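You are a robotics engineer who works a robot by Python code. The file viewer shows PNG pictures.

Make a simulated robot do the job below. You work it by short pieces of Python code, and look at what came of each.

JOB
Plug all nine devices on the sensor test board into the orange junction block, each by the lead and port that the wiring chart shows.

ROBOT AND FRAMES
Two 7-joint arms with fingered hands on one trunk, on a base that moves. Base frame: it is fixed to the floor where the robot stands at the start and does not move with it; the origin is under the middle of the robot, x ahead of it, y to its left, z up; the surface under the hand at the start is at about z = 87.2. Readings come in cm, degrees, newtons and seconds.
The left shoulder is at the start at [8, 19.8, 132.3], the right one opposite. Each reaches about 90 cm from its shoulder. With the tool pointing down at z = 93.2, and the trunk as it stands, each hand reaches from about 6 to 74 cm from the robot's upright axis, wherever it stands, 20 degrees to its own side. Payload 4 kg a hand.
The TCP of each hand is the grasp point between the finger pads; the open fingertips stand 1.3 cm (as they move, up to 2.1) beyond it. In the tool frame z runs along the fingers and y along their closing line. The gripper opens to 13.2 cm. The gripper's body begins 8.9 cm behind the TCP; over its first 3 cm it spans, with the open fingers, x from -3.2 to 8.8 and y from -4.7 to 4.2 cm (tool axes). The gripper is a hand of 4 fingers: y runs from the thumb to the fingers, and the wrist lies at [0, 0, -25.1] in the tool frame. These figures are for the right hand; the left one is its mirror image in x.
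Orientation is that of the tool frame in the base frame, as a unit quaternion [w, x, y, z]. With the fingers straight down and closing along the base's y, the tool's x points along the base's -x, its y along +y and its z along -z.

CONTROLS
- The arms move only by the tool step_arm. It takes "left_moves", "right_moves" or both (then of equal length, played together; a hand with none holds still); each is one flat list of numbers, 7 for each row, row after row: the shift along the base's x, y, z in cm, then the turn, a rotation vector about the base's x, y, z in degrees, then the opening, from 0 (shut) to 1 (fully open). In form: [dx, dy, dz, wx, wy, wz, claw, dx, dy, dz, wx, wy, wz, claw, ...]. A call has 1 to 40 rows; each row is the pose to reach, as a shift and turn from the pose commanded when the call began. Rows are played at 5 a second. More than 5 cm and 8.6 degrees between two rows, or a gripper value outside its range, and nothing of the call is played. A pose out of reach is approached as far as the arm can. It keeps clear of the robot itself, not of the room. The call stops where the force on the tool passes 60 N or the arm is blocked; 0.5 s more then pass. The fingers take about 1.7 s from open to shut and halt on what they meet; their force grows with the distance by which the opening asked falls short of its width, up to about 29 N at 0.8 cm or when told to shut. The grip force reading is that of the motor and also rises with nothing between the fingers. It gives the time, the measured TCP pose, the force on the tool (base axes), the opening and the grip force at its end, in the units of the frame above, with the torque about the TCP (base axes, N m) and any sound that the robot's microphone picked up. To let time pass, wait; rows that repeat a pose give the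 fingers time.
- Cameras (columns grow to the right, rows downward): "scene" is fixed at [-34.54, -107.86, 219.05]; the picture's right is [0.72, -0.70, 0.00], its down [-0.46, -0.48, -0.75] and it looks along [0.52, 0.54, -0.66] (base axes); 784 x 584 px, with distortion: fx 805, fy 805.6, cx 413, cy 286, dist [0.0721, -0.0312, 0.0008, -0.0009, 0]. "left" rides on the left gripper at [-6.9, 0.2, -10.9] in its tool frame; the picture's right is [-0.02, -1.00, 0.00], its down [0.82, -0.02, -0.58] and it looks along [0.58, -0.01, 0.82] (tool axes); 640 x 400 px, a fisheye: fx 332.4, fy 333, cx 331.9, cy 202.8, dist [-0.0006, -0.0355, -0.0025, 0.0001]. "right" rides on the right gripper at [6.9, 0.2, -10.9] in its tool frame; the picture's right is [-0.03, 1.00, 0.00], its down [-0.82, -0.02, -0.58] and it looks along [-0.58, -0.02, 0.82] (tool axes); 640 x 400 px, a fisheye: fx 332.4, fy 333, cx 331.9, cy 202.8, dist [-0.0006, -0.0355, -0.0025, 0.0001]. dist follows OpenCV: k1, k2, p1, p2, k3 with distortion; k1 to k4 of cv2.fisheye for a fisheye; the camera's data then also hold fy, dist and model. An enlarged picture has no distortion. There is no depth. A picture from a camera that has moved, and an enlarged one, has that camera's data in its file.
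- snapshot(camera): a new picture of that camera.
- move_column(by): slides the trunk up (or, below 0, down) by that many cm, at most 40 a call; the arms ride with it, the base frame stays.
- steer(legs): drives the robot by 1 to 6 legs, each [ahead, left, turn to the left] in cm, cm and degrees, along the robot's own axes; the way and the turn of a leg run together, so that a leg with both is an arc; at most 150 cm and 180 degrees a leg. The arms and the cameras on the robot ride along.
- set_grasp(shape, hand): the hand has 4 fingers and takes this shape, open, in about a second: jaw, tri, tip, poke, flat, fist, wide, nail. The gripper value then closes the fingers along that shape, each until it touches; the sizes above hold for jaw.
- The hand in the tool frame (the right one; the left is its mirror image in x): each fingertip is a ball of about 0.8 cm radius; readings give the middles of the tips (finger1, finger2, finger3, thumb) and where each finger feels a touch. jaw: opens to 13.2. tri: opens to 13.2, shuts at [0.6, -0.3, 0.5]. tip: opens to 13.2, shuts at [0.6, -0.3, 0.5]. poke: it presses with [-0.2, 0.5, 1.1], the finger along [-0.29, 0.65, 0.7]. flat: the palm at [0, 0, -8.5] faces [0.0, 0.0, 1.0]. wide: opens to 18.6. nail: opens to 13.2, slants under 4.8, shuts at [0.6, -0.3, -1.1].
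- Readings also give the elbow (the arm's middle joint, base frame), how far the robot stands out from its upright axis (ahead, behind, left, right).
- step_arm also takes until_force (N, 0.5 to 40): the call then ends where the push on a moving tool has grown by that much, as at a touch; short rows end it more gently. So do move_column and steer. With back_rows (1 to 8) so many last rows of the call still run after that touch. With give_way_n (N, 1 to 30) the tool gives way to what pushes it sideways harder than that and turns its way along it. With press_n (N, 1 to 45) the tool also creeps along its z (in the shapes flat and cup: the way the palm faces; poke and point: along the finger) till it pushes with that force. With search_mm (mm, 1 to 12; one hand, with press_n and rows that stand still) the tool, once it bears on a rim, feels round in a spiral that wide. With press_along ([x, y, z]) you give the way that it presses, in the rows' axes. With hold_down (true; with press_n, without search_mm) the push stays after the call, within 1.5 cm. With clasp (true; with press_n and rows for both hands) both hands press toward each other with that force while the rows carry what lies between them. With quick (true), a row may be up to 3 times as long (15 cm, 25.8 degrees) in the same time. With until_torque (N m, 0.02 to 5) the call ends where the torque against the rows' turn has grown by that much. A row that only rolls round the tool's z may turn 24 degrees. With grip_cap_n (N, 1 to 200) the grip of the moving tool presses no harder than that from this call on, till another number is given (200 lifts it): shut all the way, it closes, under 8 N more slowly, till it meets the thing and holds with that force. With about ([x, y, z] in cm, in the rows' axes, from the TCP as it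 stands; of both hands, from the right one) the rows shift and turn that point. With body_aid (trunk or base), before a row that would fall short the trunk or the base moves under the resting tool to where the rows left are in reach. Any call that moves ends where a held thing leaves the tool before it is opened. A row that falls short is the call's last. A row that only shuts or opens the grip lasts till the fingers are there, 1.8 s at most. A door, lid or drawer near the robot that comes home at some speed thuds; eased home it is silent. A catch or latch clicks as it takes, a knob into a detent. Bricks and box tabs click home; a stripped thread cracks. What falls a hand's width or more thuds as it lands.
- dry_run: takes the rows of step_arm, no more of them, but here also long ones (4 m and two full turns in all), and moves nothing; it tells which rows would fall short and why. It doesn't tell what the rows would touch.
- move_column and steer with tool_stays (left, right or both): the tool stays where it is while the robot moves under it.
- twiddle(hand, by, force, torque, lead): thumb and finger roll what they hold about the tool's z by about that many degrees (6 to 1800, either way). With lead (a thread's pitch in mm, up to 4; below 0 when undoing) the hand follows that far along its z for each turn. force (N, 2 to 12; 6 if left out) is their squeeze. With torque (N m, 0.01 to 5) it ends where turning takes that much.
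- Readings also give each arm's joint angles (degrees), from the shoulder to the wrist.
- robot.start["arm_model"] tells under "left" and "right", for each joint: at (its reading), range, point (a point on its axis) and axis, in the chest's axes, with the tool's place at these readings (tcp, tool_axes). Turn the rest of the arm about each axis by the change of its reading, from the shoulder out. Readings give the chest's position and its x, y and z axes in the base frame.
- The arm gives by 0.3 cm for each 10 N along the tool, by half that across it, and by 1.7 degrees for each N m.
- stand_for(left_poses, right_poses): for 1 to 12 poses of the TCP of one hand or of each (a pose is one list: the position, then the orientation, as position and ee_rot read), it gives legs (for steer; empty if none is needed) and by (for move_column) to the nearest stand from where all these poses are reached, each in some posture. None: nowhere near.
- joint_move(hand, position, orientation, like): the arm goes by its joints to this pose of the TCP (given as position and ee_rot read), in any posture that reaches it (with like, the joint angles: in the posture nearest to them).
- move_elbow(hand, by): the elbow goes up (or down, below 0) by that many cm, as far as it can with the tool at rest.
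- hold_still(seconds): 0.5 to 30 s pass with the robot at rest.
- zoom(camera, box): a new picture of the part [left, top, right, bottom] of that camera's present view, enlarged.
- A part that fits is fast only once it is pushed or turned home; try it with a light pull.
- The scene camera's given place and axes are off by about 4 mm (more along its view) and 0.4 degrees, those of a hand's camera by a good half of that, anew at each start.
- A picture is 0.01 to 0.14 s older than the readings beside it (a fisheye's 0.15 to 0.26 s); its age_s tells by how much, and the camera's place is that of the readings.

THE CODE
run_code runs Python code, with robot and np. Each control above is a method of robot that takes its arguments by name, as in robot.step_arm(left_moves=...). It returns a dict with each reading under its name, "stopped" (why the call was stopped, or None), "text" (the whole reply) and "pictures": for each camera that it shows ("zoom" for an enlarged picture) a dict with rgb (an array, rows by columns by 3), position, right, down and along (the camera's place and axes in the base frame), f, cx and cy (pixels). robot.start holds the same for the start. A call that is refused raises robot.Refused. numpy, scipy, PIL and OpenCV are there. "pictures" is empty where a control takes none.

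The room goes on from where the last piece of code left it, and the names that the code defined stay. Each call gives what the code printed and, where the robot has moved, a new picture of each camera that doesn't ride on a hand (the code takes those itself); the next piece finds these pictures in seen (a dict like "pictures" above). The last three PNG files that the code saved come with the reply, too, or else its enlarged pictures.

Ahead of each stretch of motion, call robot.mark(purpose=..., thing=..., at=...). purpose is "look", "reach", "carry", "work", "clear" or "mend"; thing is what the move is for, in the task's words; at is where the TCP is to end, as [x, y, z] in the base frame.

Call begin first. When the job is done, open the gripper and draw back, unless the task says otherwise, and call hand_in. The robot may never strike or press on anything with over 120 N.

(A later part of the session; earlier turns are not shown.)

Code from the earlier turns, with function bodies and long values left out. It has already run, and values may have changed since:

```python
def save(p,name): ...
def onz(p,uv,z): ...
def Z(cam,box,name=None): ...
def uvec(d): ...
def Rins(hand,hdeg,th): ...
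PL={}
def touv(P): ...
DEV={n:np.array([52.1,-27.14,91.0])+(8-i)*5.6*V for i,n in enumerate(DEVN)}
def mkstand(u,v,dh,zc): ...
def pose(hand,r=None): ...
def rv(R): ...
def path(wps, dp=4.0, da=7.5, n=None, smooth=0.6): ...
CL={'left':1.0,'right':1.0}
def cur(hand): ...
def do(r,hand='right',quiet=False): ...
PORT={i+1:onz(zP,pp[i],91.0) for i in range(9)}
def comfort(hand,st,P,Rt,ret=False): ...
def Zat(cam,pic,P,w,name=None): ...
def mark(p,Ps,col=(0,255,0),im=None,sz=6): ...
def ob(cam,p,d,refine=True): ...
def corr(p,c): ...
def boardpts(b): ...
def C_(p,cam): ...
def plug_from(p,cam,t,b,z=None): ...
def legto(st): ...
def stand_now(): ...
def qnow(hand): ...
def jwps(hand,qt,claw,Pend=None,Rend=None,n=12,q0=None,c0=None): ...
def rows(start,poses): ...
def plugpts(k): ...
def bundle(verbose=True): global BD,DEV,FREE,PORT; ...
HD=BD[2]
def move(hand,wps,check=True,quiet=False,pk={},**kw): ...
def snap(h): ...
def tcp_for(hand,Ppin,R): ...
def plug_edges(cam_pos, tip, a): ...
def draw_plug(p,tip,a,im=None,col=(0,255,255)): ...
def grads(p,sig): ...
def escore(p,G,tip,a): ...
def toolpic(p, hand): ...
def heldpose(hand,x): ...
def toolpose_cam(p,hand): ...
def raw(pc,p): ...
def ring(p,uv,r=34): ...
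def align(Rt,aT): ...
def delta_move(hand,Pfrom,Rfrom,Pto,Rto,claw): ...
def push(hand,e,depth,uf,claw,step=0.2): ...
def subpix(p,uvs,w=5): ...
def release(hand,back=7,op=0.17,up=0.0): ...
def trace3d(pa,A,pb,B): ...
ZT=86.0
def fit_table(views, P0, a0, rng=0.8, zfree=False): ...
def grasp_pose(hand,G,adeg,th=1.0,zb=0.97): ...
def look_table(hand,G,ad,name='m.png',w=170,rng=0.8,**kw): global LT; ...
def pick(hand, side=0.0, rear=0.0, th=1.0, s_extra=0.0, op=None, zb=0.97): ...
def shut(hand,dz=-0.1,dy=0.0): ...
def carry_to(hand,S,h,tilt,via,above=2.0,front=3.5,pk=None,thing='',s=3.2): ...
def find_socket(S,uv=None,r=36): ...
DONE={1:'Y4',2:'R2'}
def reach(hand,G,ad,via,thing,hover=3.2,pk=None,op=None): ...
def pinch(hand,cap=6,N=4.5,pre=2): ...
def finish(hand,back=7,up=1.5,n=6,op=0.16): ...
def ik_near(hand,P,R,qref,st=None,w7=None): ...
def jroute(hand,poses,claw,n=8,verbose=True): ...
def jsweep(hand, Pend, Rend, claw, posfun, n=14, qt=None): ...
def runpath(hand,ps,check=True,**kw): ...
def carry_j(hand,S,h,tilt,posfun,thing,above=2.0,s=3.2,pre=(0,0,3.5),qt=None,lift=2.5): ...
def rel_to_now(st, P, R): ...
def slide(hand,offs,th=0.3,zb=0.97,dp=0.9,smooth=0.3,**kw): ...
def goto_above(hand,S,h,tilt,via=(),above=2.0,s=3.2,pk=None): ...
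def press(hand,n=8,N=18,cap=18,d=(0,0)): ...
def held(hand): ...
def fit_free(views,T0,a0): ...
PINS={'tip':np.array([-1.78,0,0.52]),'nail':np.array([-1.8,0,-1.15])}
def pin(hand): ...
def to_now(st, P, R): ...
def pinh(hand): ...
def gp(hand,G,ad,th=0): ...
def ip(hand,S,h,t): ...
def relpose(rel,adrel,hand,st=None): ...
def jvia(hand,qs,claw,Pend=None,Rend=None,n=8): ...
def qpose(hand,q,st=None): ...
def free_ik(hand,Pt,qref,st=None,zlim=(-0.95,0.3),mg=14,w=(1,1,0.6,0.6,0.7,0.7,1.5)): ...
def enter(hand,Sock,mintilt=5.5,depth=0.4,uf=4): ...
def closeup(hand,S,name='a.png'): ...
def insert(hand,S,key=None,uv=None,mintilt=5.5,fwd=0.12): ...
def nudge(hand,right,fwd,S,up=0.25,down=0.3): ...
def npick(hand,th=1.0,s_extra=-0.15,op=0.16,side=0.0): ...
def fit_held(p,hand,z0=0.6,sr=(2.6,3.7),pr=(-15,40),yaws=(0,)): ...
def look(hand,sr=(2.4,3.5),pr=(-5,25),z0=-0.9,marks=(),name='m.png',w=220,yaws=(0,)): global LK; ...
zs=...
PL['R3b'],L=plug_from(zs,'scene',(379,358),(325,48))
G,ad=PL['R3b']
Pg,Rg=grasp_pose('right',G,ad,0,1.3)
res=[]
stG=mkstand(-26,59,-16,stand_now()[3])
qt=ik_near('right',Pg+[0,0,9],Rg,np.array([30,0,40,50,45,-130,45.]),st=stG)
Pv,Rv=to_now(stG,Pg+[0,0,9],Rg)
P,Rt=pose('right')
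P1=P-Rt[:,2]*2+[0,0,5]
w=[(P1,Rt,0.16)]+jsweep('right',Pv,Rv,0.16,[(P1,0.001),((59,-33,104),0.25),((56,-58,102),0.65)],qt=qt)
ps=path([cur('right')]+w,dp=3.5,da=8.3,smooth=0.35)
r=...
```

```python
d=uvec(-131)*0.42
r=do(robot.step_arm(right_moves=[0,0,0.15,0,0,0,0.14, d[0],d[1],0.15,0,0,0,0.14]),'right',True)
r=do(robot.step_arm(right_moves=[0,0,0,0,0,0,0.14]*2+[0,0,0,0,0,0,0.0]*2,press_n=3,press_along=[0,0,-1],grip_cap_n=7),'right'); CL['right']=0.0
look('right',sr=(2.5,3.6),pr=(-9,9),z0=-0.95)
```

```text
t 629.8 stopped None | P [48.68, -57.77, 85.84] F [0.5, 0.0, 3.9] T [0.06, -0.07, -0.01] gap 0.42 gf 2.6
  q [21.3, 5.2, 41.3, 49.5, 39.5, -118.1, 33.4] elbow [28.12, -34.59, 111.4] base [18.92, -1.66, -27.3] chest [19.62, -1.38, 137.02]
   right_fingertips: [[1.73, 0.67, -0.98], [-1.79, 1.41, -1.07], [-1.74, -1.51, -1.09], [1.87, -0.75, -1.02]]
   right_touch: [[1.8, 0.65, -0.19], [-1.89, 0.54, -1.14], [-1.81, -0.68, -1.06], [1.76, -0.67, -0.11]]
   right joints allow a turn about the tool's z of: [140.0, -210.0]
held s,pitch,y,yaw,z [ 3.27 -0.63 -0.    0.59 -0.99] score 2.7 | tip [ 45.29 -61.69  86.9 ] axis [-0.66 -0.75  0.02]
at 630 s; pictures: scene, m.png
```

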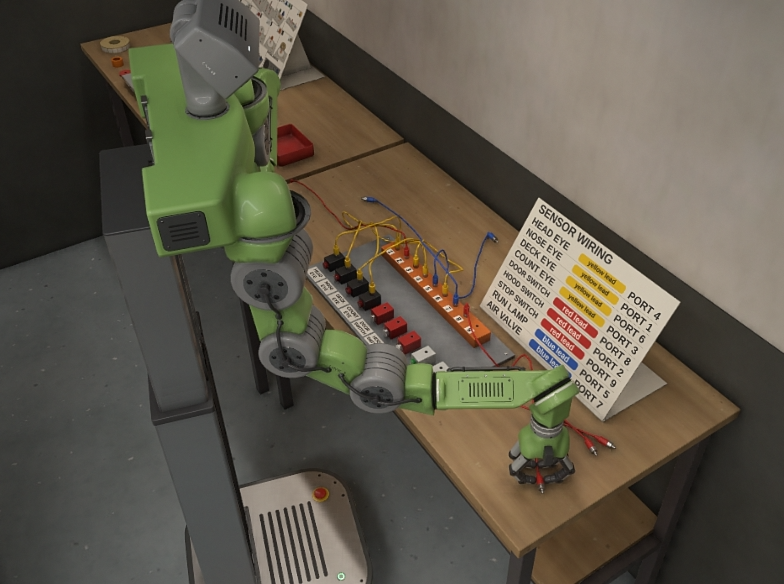

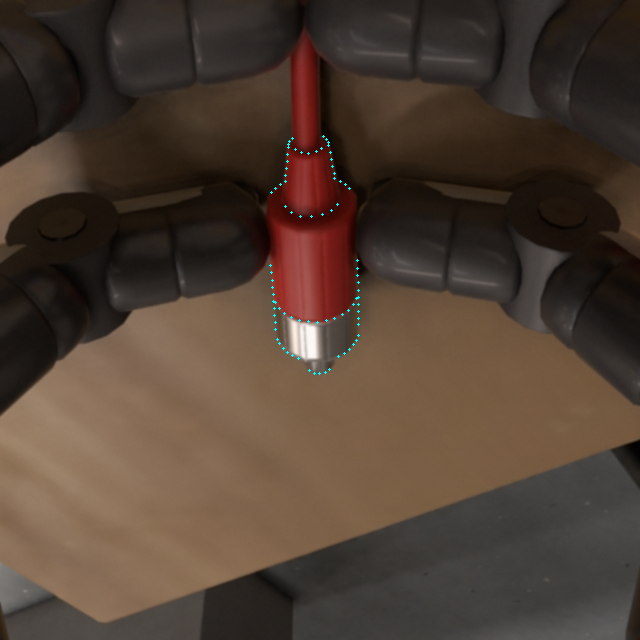

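```python
r=do(robot.step_arm(right_moves=[0,0,0,0,0,0,0]*2,grip_cap_n=12),'right')
DEV['DOOR']=np.array([56.62,-5.14,90.22]); hD=48
P,Rt=pose('right'); Ri=Rins('right',HD+hD,1); Pi=tcp_for('right',DEV['DOOR']+[0,0,3.25+1.8],Ri); hv=uvec(HD+hD); PB=Pi-hv*1.0+[0,0,6]
qB=ik_near('right',PB,Ri,np.array(comfort('right',stand_now(),PB,Ri,True)[1],float)); q0=qnow('right'); print(qB.round()); qs=[]
for Pv,f in (([54,-46,105],0.25),([60,-22,119],0.6),([62,6,118],0.9)):
    q,c=free_ik('right',np.array(Pv,float),q0+(qB-q0)*f,mg=16,zlim=(-1,0.1),w=(0.3,0.5,0.5,0.5,0.8,0.8,1.5)); P_,R_,pts=qpose('right',q); qs.append(q)
    print(Pv,q.round(),round(c,1),'z',R_[:,2].round(2),'cam',R_[:,0].round(2),'wrist',pts[5].round(),'elbow',pts[3].round())
w=[(P+[0,0,2.5],Rt,0.0)]+jvia('right',qs+[qB],0.0,PB,Ri,n=4)[1:]+[(Pi-hv*0.9+[0,0,2.0],Ri,0.0),(Pi-hv*0.3,Ri,0.0)]
ps=path([cur('right')]+w,dp=3.2,da=7.8,smooth=0.4); print(len(ps))
for p_,R_,c_ in ps[::3]: print(p_.round(),touv(p_).round(),'z',R_[:,2].round(2),'cam',(p_+R_@[8.8,0,-10.9]).round(),'wrist',(p_-25*R_[:,2]).round())
print(robot.dry_run(right_moves=rows(cur('right'),ps[:40]))['text'].split('\n')[0])
```

```text
t 630.4 stopped None | P [48.62, -57.79, 85.58] F [0.4, -0.7, 1.6] T [0.03, 0.0, -0.02] gap 0.42 gf 12.1
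  q [21.3, 5.2, 41.2, 49.4, 39.4, -118.0, 33.3] elbow [28.12, -34.59, 111.4] base [18.92, -1.66, -27.3] chest [19.64, -1.41, 137.01]
   right_fingertips: [[1.83, 0.59, -1.12], [-1.75, 1.16, -1.23], [-1.8, -1.29, -1.21], [1.91, -0.82, -1.09]]
   right_touch: [[1.79, 0.58, -0.39], [-1.91, 0.66, -1.24], [-1.84, -0.81, -1.25], [1.87, -0.8, -0.44]]
   right joints allow a turn about the tool's z of: [140.0, -210.0]
[-34. -34.  15. 110.  94. -36.  15.]
[54, -46, 105] [  -8.  -29.   64.   91.   18. -117.   29.] 1.8 z [ 0.31 -0.5  -0.81] cam [ 0.36  0.85 -0.39] wrist [ 46. -33. 125.] elbow [ 21. -24. 111.]
[60, -22, 119] [ -9. -39.  37. 124.  66. -56.  22.] 0.7 z [ 0.96  0.29 -0.05] cam [-0.16  0.65  0.75] wrist [ 36. -29. 120.] elbow [ 10. -20. 107.]
[62, 6, 118] [-39. -10.  24. 102.  91. -59.  17.] 0.3 z [0.49 0.87 0.1 ] cam [-0.47  0.16  0.87] wrist [ 50. -16. 115.] elbow [ 21. -22. 105.]
39
[ 49. -58.  87.] [14. 10. 87.] z [-0.   -0.01 -1.  ] cam [ 55. -51.  98.] wrist [ 49. -57. 112.]
[ 53. -53.  93.] [17. 15. 93.] z [ 0.09 -0.27 -0.96] cam [ 56. -43. 102.] wrist [ 51. -46. 117.]
[ 55. -48. 101.] [ 18.  20. 101.] z [ 0.23 -0.44 -0.87] cam [ 56. -36. 107.] wrist [ 49. -37. 122.]
[ 57. -42. 105.] [ 19.  27. 105.] z [ 0.45 -0.39 -0.81] cam [ 55. -30. 111.] wrist [ 46. -33. 125.]
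[ 61. -35. 105.] [ 21.  35. 105.] z [ 0.69 -0.13 -0.71] cam [ 55. -25. 114.] wrist [ 43. -32. 123.]
[ 62. -28. 109.] [ 22.  41. 109.] z [ 0.86  0.1  -0.5 ] cam [ 54. -21. 118.] wrist [ 41. -31. 122.]
[ 62. -23. 115.] [ 20.  46. 115.] z [ 0.94  0.26 -0.21] cam [ 51. -20. 123.] wrist [ 38. -30. 121.]
[ 62. -18. 118.] [ 19.  52. 118.] z [ 0.91  0.41 -0.03] cam [ 50. -17. 125.] wrist [ 39. -28. 119.]
[ 64.  -9. 118.] [ 19.  61. 118.] z [0.78 0.62 0.01] cam [ 52. -12. 125.] wrist [ 44. -24. 117.]
[ 64.   0. 118.] [ 17.  70. 118.] z [0.61 0.79 0.06] cam [ 53.  -6. 124.] wrist [ 48. -19. 116.]
[ 62.   4. 115.] [ 15.  74. 115.] z [0.55 0.83 0.1 ] cam [ 53.  -3. 122.] wrist [ 48. -16. 113.]
[ 60.  -1. 108.] [ 14.  68. 108.] z [0.69 0.72 0.05] cam [ 51.  -8. 116.] wrist [ 42. -19. 107.]
[ 57.  -5. 101.] [ 12.  63. 101.] z [ 0.8   0.61 -0.02] cam [ 48. -11. 110.] wrist [ 37. -20. 102.]
every row is in reach
at 630 s; pictures: scene
```

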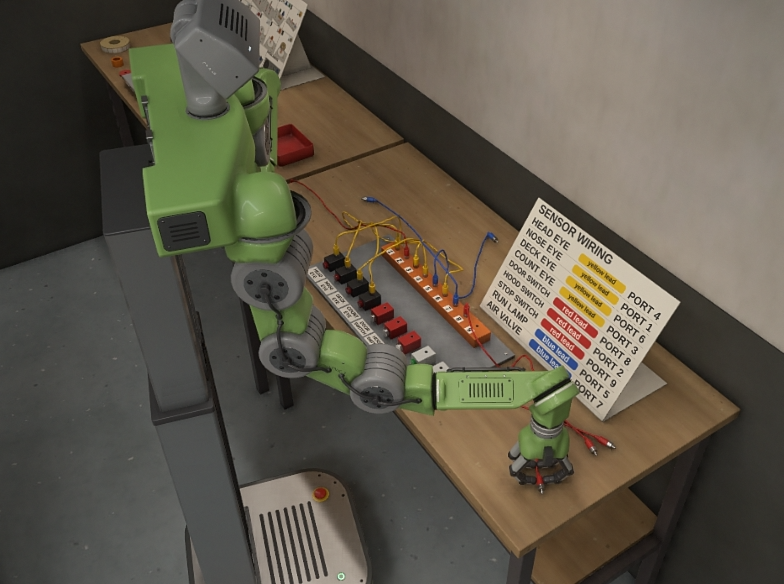

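```python
qs[1],c=free_ik('right',np.array([60,-20,122.]),qs[1],mg=16,zlim=(-1,0.1))
qs[2],c=free_ik('right',np.array([63,11,125.]),qs[2],mg=16,zlim=(-1,0.1),w=(0.3,0.5,0.5,0.5,0.8,0.8,1.5))
w=[(P+[0,0,2.5],Rt,0.0)]+jvia('right',qs,0.0,n=4)[1:]
robot.mark(purpose="carry",thing="red lead from port 8 to DOOR SWITCH",at=(Pi-[0,0,2.8]).round(1).tolist())
r=runpath('right',path([cur('right')]+w,dp=3.2,da=7.8,smooth=0.45))
look('right',sr=(2.8,3.7),pr=(-9,12)); zs=Z('scene',[330,170,570,420],'b.png')
```

```text
t 637.7 stopped None | P [63.55, 11.3, 124.85] F [0.2, -0.8, 0.3] T [-0.02, -0.02, 0.02] gap 0.4 gf 12.2
  q [-44.0, -8.8, 44.1, 89.0, 86.2, -63.1, 14.4] elbow [27.28, -19.59, 108.52] base [18.92, -1.66, -27.3] chest [19.57, -1.24, 136.51]
   right_fingertips: [[1.83, 0.59, -1.12], [-1.75, 1.16, -1.23], [-1.8, -1.29, -1.21], [1.93, -0.67, -1.22]]
   right_touch: [-, [-1.88, 0.64, -1.08], [-1.82, -0.68, -1.12], -]
   right joints allow a turn about the tool's z of: [180.0, -190.0]
held s,pitch,y,yaw,z [ 3.4  -0.15 -0.    1.18 -0.9 ] score 2.67 | tip [ 66.69   9.31 121.06] axis [ 0.65 -0.22 -0.73]
at 638 s; pictures: scene, m.png, b.png
```

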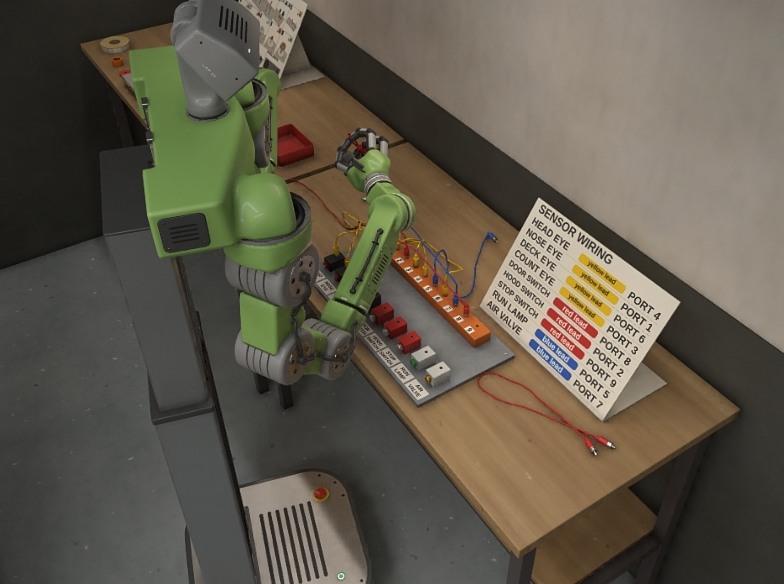

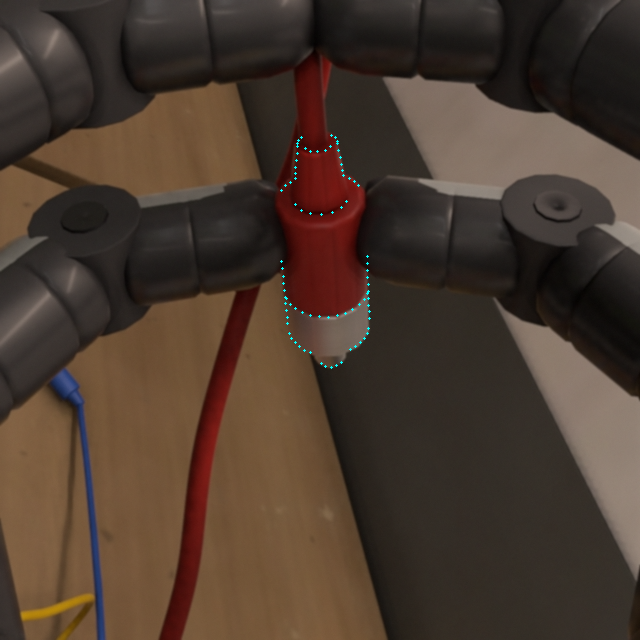

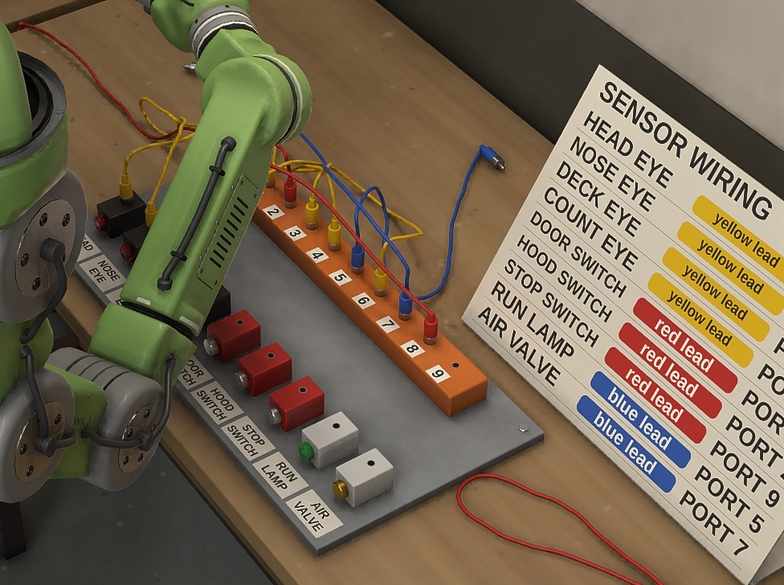

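```python
Pi=tcp_for('right',DEV['DOOR']+[0,0,3.35+1.8],Ri); PB=Pi-hv*1.0+[0,0,6]
w=jsweep('right',PB,Ri,0.0,[((61,7,110),0.55)],qt=qB)+[(Pi-hv*0.9+[0,0,2.0],Ri,0.0),(Pi-hv*0.3,Ri,0.0)]
r=runpath('right',path([cur('right')]+w,dp=2.4,da=7,smooth=0.4))
look('right',sr=(2.9,3.7),pr=(-9,12),marks=[DEV['DOOR']]); save(LK['p'],'a.png'); zs=Z('scene',[310,190,530,400],'b.png')
```

```text
q [-44.   -8.8  44.1  89.   86.2 -63.1  14.4] -> [-34. -34.  15. 110.  94. -36.  15.]
t 642.3 stopped None | P [57.31, -4.59, 97.18] F [0.4, 0.4, -0.1] T [0.01, -0.04, 0.01] gap 0.39 gf 12.3
  q [-34.9, -32.9, 18.4, 96.6, 110.5, -35.1, -4.7] elbow [7.6, -23.73, 105.27] base [18.92, -1.66, -27.3] chest [19.46, -1.32, 136.44]
   right_fingertips: [[1.83, 0.59, -1.12], [-1.75, 1.16, -1.23], [-1.8, -1.29, -1.21], [1.93, -0.67, -1.22]]
   right_touch: [-, [-1.92, 0.59, -1.08], [-1.85, -0.68, -1.06], -]
   right joints allow a turn about the tool's z of: [200.0, -170.0]
held s,pitch,y,yaw,z [ 3.37  0.86 -0.02  1.12 -0.93] score 2.79 | tip [56.6  -5.21 91.94] axis [ 0.01 -0.02 -1.  ]
at 642 s; pictures: scene, m.png, a.png, b.png
```

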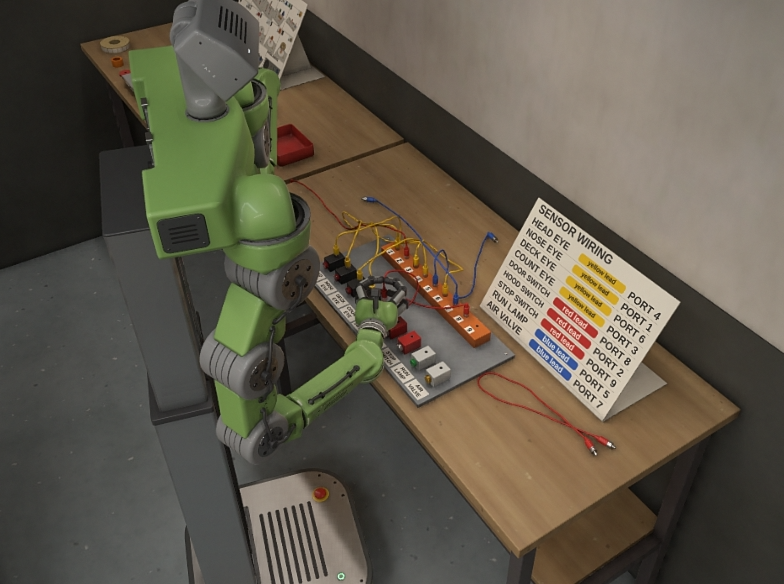

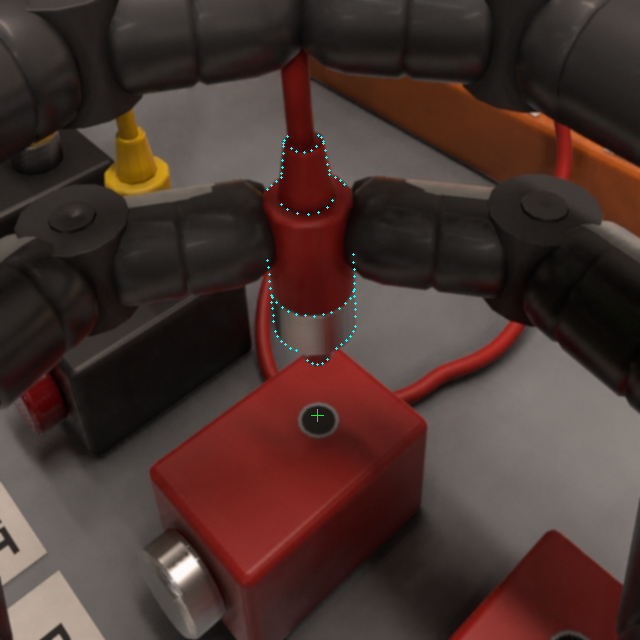

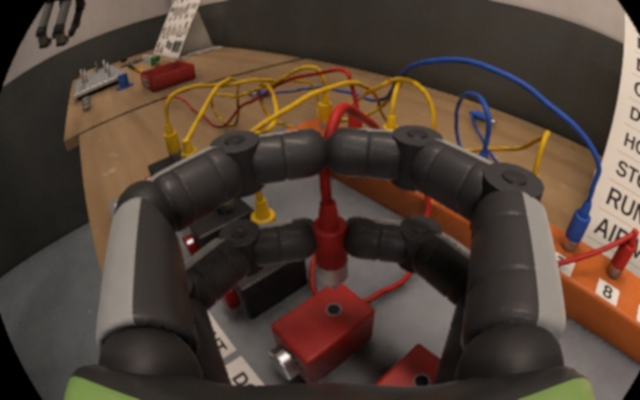

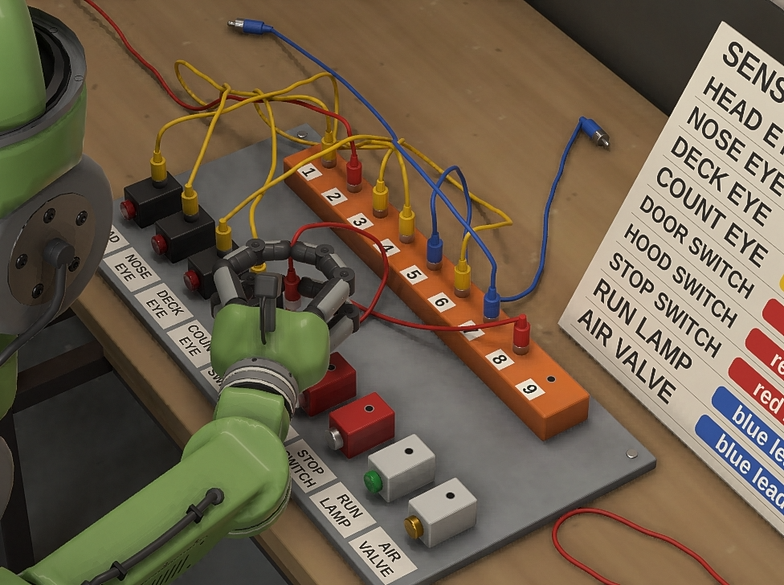

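```python
import inspect
print(LK.keys() if isinstance(LK,dict) else LK)
print(cur('right'))
```

```text
dict_keys(['p', 'l', 'lc', 'x', 'tipT', 'aT', 'Pc', 'Rc', 'tip', 'sc'])
(array([57.31, -4.59, 97.18]), array([[ 0.02,  0.61,  0.79],
       [ 0.01, -0.79,  0.61],
       [ 1.  , -0.  , -0.02]]), 0.0)
at 642 s; pictures: none, as the robot has not moved
```

```python
Sock=insert('right',DEV['DOOR'],uv=(318,420),mintilt=0,fwd=0.15)
```

```text
socket px [318. 420.] at [56.55 -5.23 90.22] off model [-0.07 -0.09  0.  ]
tilt 0.9 height 1.72 lateral [0.07 0.07]
t 644.0 stopped None | P [57.48, -4.57, 95.12] F [0.6, 0.2, 0.2] T [0.06, 0.04, 0.06] gap 0.24 gf 29.2
  q [-34.8, -29.8, 15.0, 93.7, 117.1, -36.5, -10.2] elbow [8.6, -23.96, 105.03] base [18.92, -1.66, -27.3] chest [19.45, -1.32, 136.44]
   right_fingertips: [[1.75, 0.52, -1.21], [-1.81, 1.14, -1.2], [-1.86, -1.24, -1.27], [1.93, -0.67, -1.22]]
   right_touch: [-, [-1.82, 0.65, -1.24], [-1.82, -0.67, -1.19], -]
   right joints allow a turn about the tool's z of: [200.0, -160.0]
held s,pitch,y,yaw,z [ 3.37 -0.   -0.01  0.99 -0.95] score 2.75 | tip [56.7  -5.32 89.94] axis [-0.01 -0.   -1.  ]
at 644 s; pictures: scene, m1.png, a.png
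```

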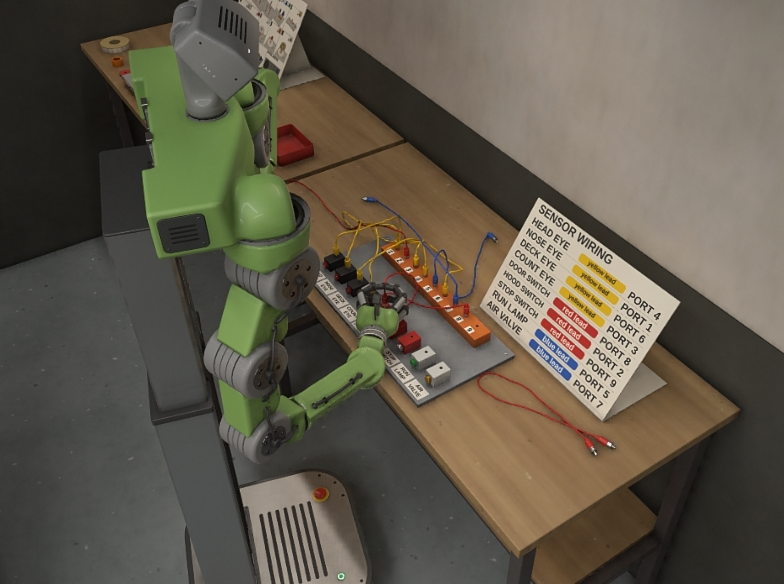

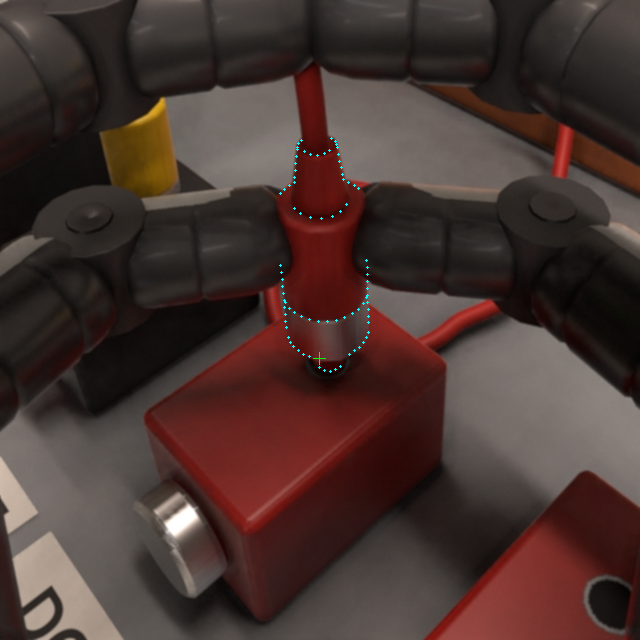

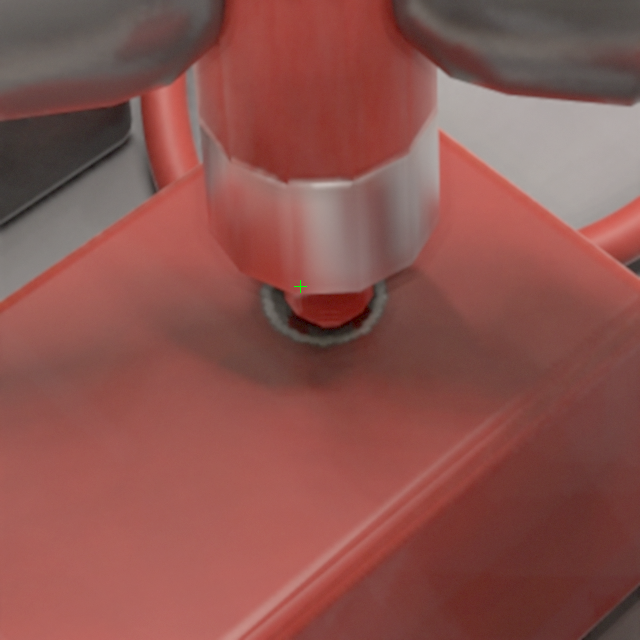

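```python
r=press('right',n=6,cap=200,d=(-0.03,0.0))
print([l for l in r['text'].split('\n') if 'sound' in l.lower() or 'snap' in l.lower()])
closeup('right',Sock)
```

```text
t 645.6 stopped None | P [57.48, -4.5, 94.05] F [-1.2, 0.4, 15.6] T [-0.09, 0.16, -0.01] gap 0.19 gf 28.9
  q [-34.8, -27.9, 13.0, 91.8, 120.8, -37.2, -14.1] elbow [8.57, -23.94, 104.52] base [18.91, -1.66, -27.3] chest [19.4, -1.11, 136.58]
   right_fingertips: [[1.75, 0.52, -1.21], [-1.81, 1.14, -1.2], [-1.86, -1.24, -1.27], [1.93, -0.67, -1.22]]
   right_touch: [-, [-1.87, 0.67, -1.28], [-1.74, -0.66, -1.25], -]
   right joints allow a turn about the tool's z of: [200.0, -160.0]
   heard: snap
went 1.07
['heard: snap']
at 646 s; pictures: scene, a.png
```

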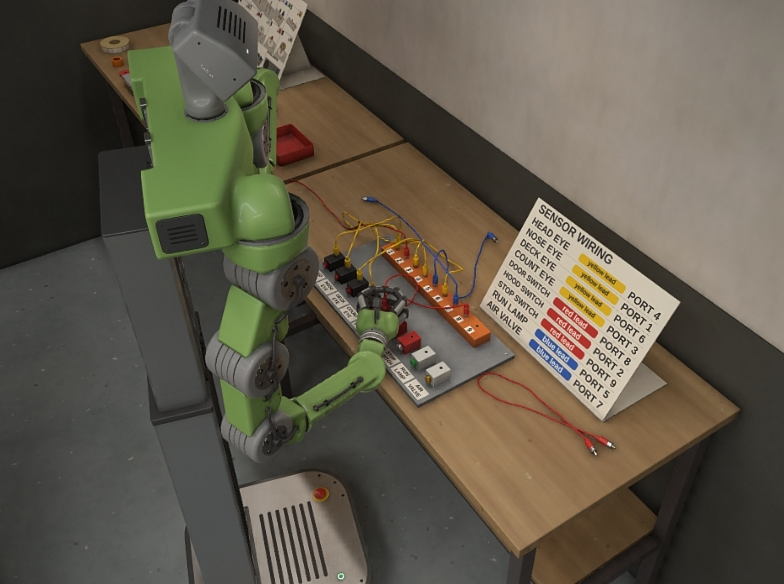

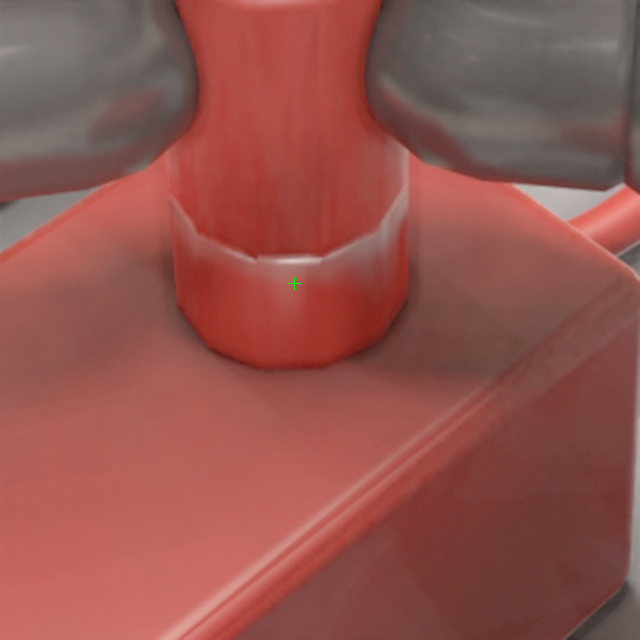

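```python
DONE['DOOR']='R3'
release('right',back=6,op=0.15,up=2)
```

```text
t 647.7 stopped None | P [52.75, -8.32, 95.54] F [0.5, 0.8, -0.7] T [-0.02, 0.03, -0.02] gap 2.03 gf 0.1
  q [-23.0, -37.7, 14.4, 99.7, 117.3, -50.2, -5.1] elbow [3.91, -21.5, 106.41] base [18.92, -1.66, -27.3] chest [19.54, -1.21, 136.46]
   right_fingertips: [[1.76, 1.8, -1.17], [-1.76, 1.82, -1.11], [-1.87, -1.79, -1.16], [1.95, -1.81, -1.03]]
   right joints allow a turn about the tool's z of: [190.0, -170.0]
at 648 s; pictures: scene
```

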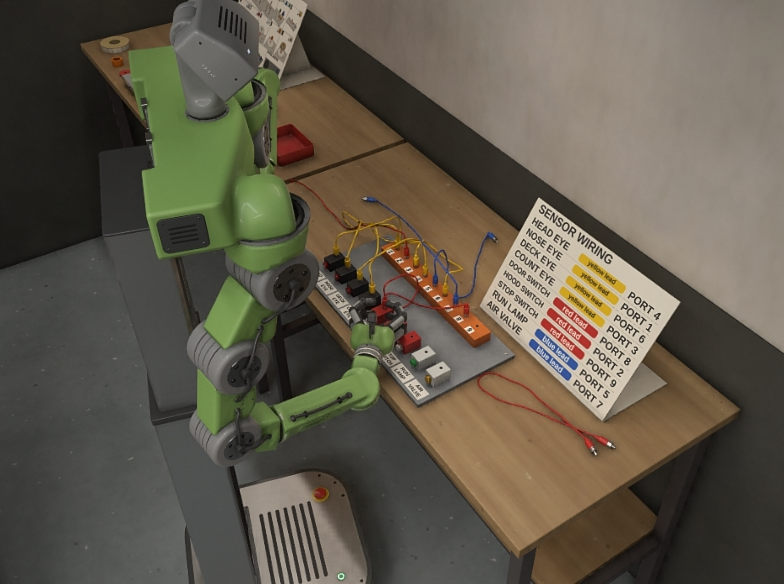

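```python
zA=Z('scene',[560,405,640,465],'a.png'); zB=Z('scene',[440,330,650,487],'b.png'); save(snap('right'),'c.png'); print(zA['rgb'].shape)
```

```text
(585, 784, 3)
at 648 s; pictures: a.png, b.png, c.png
```

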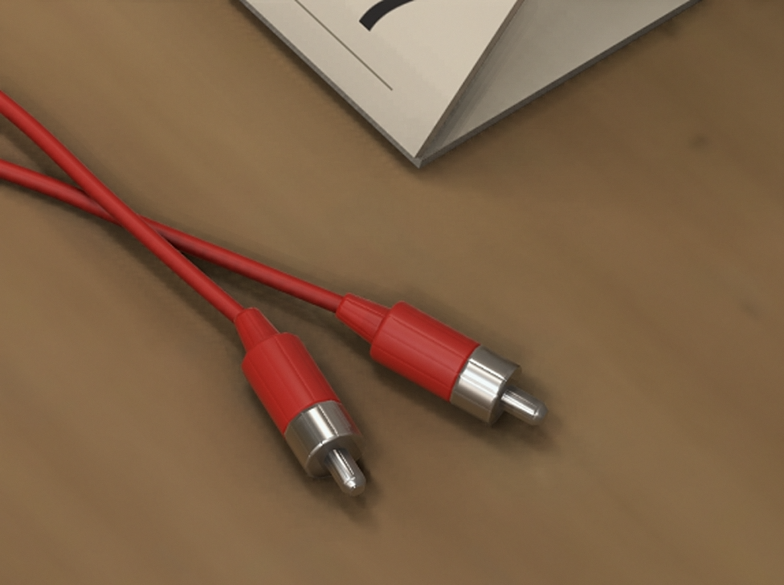

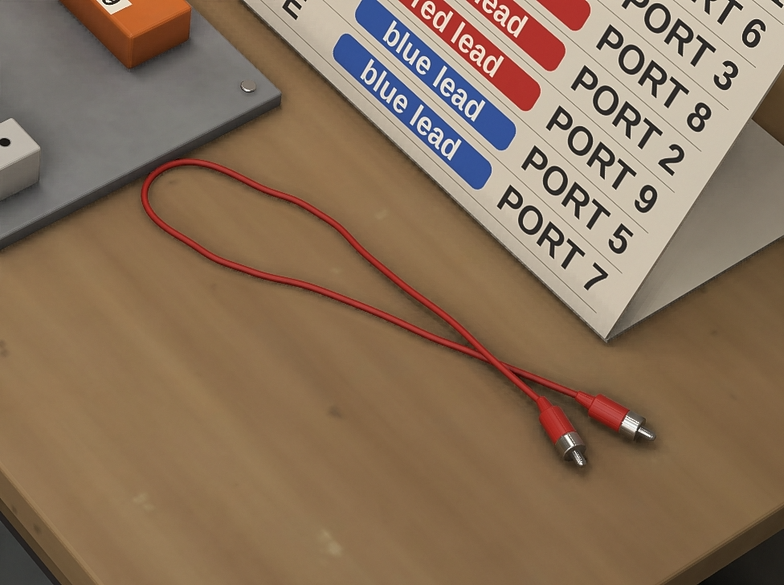

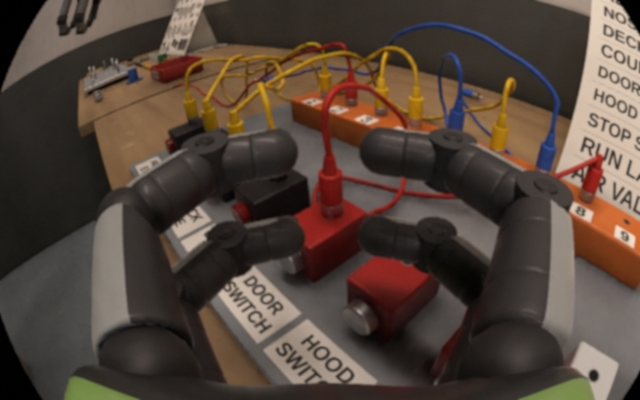

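```python
Z('right',[500,120,640,260],'a.png'); Z('scene',[370,240,490,330],'b.png')
(Ga,aa),La=plug_from(zA,'scene',(357,488),(246,313)); (Gb,ab),Lb=plug_from(zA,'scene',(545,413),(342,303))
print(Ga,aa,La,Gb,ab,Lb)
print(onz(C_(zA,'scene'),[(417,165),(235,0),(700,0)],ZT))
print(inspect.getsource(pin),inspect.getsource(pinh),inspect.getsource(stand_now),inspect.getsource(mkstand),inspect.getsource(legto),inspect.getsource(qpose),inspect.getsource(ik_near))
```

```text
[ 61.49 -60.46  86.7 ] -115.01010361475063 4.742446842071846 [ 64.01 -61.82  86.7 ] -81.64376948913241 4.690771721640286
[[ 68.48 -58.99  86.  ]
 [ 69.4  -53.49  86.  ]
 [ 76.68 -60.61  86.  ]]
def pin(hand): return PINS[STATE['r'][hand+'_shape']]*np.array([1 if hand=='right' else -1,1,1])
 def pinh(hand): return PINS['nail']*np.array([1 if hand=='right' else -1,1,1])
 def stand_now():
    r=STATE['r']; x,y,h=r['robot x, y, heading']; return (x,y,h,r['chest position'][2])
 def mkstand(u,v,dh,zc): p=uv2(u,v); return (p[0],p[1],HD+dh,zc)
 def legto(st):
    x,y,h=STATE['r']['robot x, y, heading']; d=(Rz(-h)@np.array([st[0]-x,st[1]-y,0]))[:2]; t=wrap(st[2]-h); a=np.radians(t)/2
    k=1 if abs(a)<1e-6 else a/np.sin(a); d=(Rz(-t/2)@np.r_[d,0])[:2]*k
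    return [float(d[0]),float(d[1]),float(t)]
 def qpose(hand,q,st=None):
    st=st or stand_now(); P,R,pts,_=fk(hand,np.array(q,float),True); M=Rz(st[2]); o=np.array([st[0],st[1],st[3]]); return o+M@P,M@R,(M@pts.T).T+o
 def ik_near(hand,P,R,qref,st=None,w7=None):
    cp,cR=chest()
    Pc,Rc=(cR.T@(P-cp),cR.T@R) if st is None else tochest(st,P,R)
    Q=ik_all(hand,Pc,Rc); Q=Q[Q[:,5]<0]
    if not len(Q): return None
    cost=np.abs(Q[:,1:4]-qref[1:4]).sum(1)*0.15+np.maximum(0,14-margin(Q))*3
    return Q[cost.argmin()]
at 648 s; pictures: a.png, b.png
```

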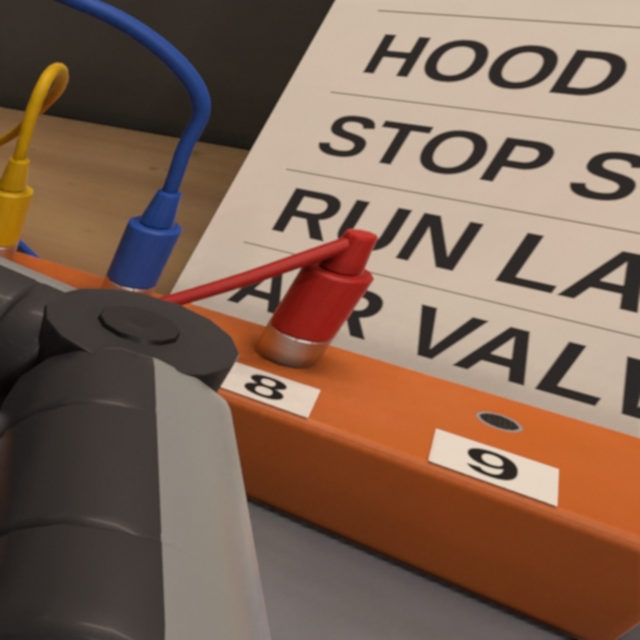

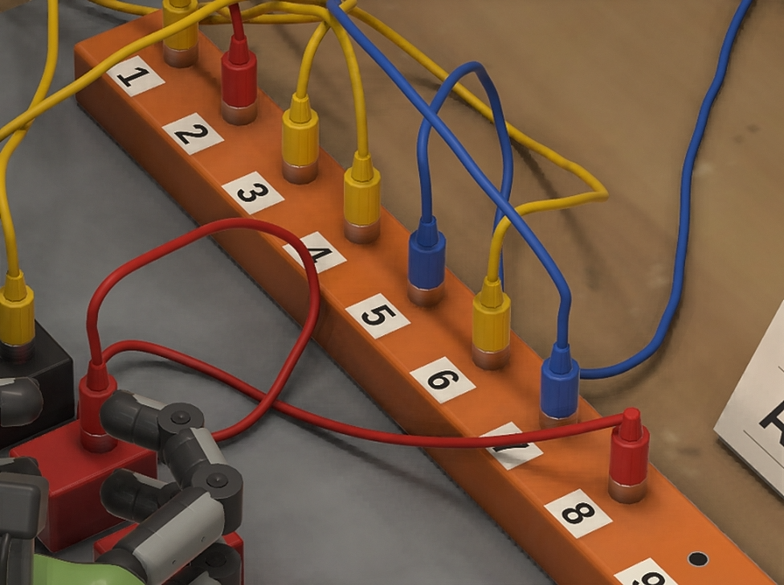

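```python
st=stand_now(); print(st,PINS)
for ad in (-98,-112,-82):
    print(ad,comfort('right',st,*gp('right',Ga,ad),True))
print('p9',[comfort('right',st,*ip('right',PORT[9],h,5),True) for h in (15,28,40)])
print('stop',[comfort('right',st,*ip('right',DEV['STOP'],h,2),True) for h in (20,30,42)])
def axpt(G,ad,s): return G+uvec(ad)*(3.2-s)
M=(axpt(Ga,aa,1.2)+axpt(Gb,ab,1.2))/2; adm=(aa+ab)/2; print(M,adm)
half=lambda op: op*13.2/2+0.8
Gh=M-uvec(adm+90)*half(0.4)
Ph,Rh=grasp_pose('right',Gh,adm,0,1.3); Ph=Ph+[0,0,4.5]; print(Ph)
w=jsweep('right',Ph,Rh,0.4,[((50,-18,100),0.25),((53,-42,101),0.6),((58,-58,97),0.87)],n=12)
for P,R,c in w: print(P.round(1),R[:,2].round(2),R[:,0].round(2))
ps=path([cur('right')]+w); print(len(ps)); print(robot.dry_run(right_moves=rows(cur('right'),ps))['text'])
```

```text
(18.92, -1.66, -27.3, 136.46) {'tip': array([-1.78,  0.  ,  0.52]), 'nail': array([-1.8 ,  0.  , -1.15])}
-98 (28, [11, 45, 9, 30, 31, -101, 1])
-112 (28, [11, 49, 2, 33, 31, -101, 15])
-82 (25, [12, 42, 15, 27, 31, -101, -15])
p9 [(8, [-21, -41, 71, 38, 152, -23, -53]), (23, [-10, -36, 71, 34, 123, -43, -19]), (19, [-4, -5, 7, 82, 105, -61, 13])]
stop [(-1, None), (18, [-22, -47, 34, 85, 129, -33, -27]), (21, [-9, -37, 24, 89, 115, -59, -1])]
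[ 62.47 -63.04  86.7 ] -98.32693655194151
[ 59.33 -60.76  90.65]
q [-23.  -37.7  14.4  99.7 117.3 -50.2  -5.1] -> [  15.   40.   12.   44.   40. -118.    6.]
[ 51.8 -11.5  97. ] [ 0.76  0.65 -0.06] [-0.02  0.12  0.99]
[ 50.9 -14.8  98.5] [ 0.73  0.67 -0.14] [-0.05  0.26  0.97]
[ 50. -18. 100.] [ 0.69  0.68 -0.23] [-0.07  0.38  0.92]
[ 50.7 -23.7 100.2] [ 0.66  0.67 -0.34] [-0.08  0.51  0.86]
[ 51.4 -29.4 100.5] [ 0.62  0.64 -0.45] [-0.07  0.62  0.78]
[ 52.1 -35.1 100.7] [ 0.57  0.59 -0.57] [-0.06  0.72  0.69]
[ 52.9 -40.9 101. ] [ 0.51  0.52 -0.69] [-0.03  0.81  0.59]
[ 54.2 -46.  100. ] [ 0.44  0.43 -0.79] [-0.    0.88  0.48]
[ 55.8 -50.9  98.8] [ 0.35  0.33 -0.88] [0.03 0.93 0.36]
[ 57.3 -55.8  97.5] [ 0.25  0.22 -0.94] [0.07 0.97 0.24]
[ 58.5 -59.   94.7] [ 0.13  0.1  -0.99] [0.11 0.99 0.12]
[ 59.3 -60.8  90.6] [ 0.  0. -1.] [ 0.14  0.99 -0.  ]
18
right hand would fall short: row 4, 5, 6, 7, 8, 9, 10, 11, 12, 13, 14, 15, 16, 17, 18 (row 4: the arm would meet the robot's body; short by 1.6 cm and 4.0 degrees; another posture of the arm reaches the last pose; with body_aid the robot looks for a place from which the rows are in reach)
right fingertips at the last pose, as now bent (base frame): [[61.3, -59.2, 91.7], [60.8, -62.8, 91.7], [57.2, -62.2, 91.7], [57.8, -58.6, 91.7]]
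at 648 s; pictures: scene
```

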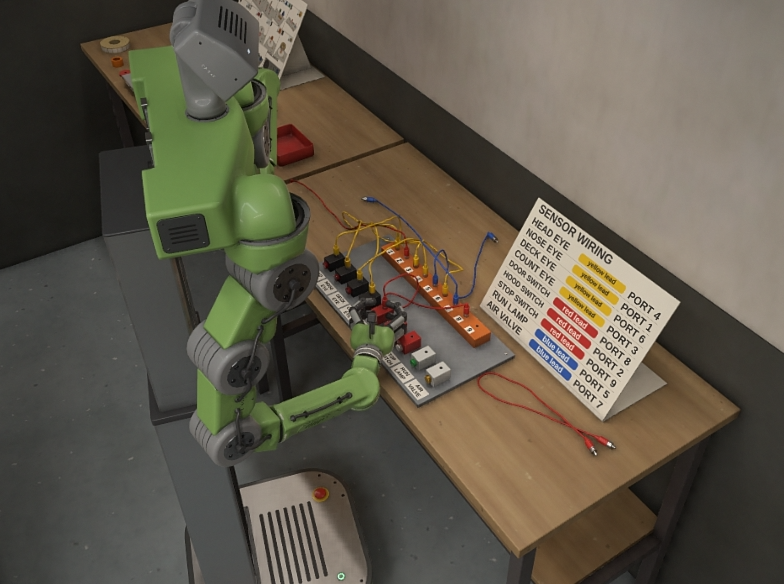

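```python
qt=ik_near('right',Ph,Rh,qnow('right'))
for P,R,c in jwps('right',qt,0.4,Ph,Rh,n=12): print(P.round(1),R[:,2].round(2))
for via in ([((54,-16,99),0.25),((56,-38,100),0.6),((59,-57,96),0.87)],[((55,-19,100),0.25),((57,-42,100),0.6),((59,-58,96),0.87)]):
    w=jsweep('right',Ph,Rh,0.4,via,n=12)
    ps=path([cur('right')]+w); print(len(ps)); print(robot.dry_run(right_moves=rows(cur('right'),ps))['text'])
```

```text
[52.8 -8.3 95.5] [ 0.79  0.61 -0.01]
[55.5 -8.7 93.7] [ 0.76  0.65 -0.06]
[58.2 -9.7 91.7] [ 0.73  0.67 -0.14]
[ 60.8 -11.6  89.6] [ 0.69  0.68 -0.23]
[ 63.2 -14.4  87.6] [ 0.66  0.67 -0.34]
[ 65.2 -18.1  85.9] [ 0.62  0.64 -0.45]
[ 66.8 -22.7  84.4] [ 0.57  0.59 -0.57]
[ 67.7 -28.   83.5] [ 0.51  0.52 -0.69]
[ 67.9 -34.1  83.2] [ 0.44  0.43 -0.79]
[ 67.1 -40.6  83.7] [ 0.35  0.33 -0.88]
[ 65.5 -47.4  85.1] [ 0.25  0.22 -0.94]
[ 62.9 -54.2  87.4] [ 0.13  0.1  -0.99]
[ 59.3 -60.8  90.6] [ 0.  0. -1.]
q [-23.  -37.7  14.4  99.7 117.3 -50.2  -5.1] -> [  15.   40.   12.   44.   40. -118.    6.]
18
every row is in reach
right fingertips at the last pose, as now bent (base frame): [[61.3, -59.2, 91.7], [60.8, -62.8, 91.7], [57.2, -62.2, 91.7], [57.8, -58.6, 91.7]]
q [-23.  -37.7  14.4  99.7 117.3 -50.2  -5.1] -> [  15.   40.   12.   44.   40. -118.    6.]
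17
every row is in reach
right fingertips at the last pose, as now bent (base frame): [[61.3, -59.2, 91.7], [60.8, -62.8, 91.7], [57.2, -62.2, 91.7], [57.8, -58.6, 91.7]]
at 648 s; pictures: scene
```

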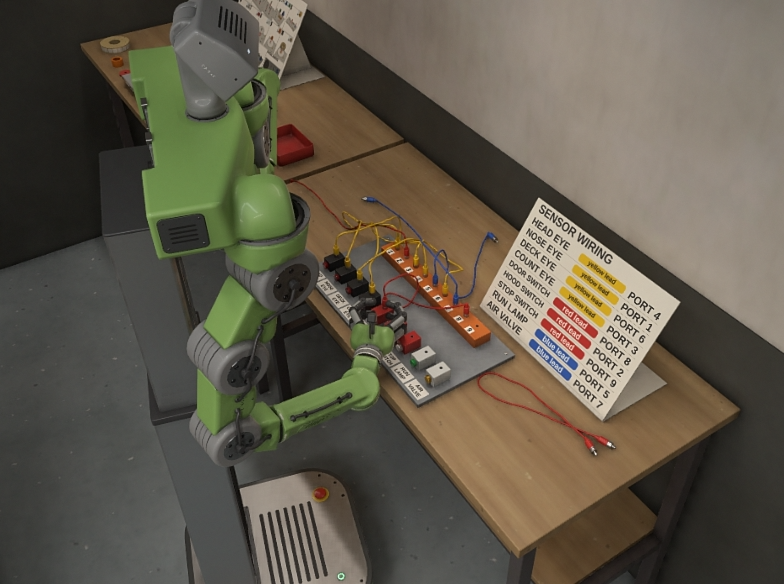

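```python
robot.mark(purpose="reach",thing="red lead's plug for port 9",at=Ph.round(1).tolist())
r=runpath('right',ps)
L1=dict(look_table('right',Ga,aa,name='a.png',w=170,rng=0.8)); L2=dict(look_table('right',Gb,ab,name='b.png',w=170,rng=0.8))
```

```text
t 651.7 stopped None | P [59.29, -60.73, 90.69] F [0.2, -1.1, -0.2] T [0.0, 0.0, -0.01] gap 5.2 gf 0.1
  q [15.5, 40.8, 6.8, 50.5, 42.0, -121.4, 7.1] elbow [36.66, -40.06, 115.45] base [18.92, -1.66, -27.3] chest [19.73, -1.46, 136.62]
   right_fingertips: [[1.73, 3.4, -0.78], [-1.87, 3.45, -0.71], [-1.76, -3.37, -0.64], [1.89, -3.34, -0.85]]
   right joints allow a turn about the tool's z of: [170.0, -180.0]
plug [ 61.46 -60.53  86.78] head -114.3 pitch 2.1 score 2.5 shift [-0.03 -0.07  0.08]
plug [ 64.03 -61.9   86.72] head -82.4 pitch 0.6 score 2.04 shift [ 0.01 -0.09  0.02]
at 652 s; pictures: scene, a.png, b.png
```

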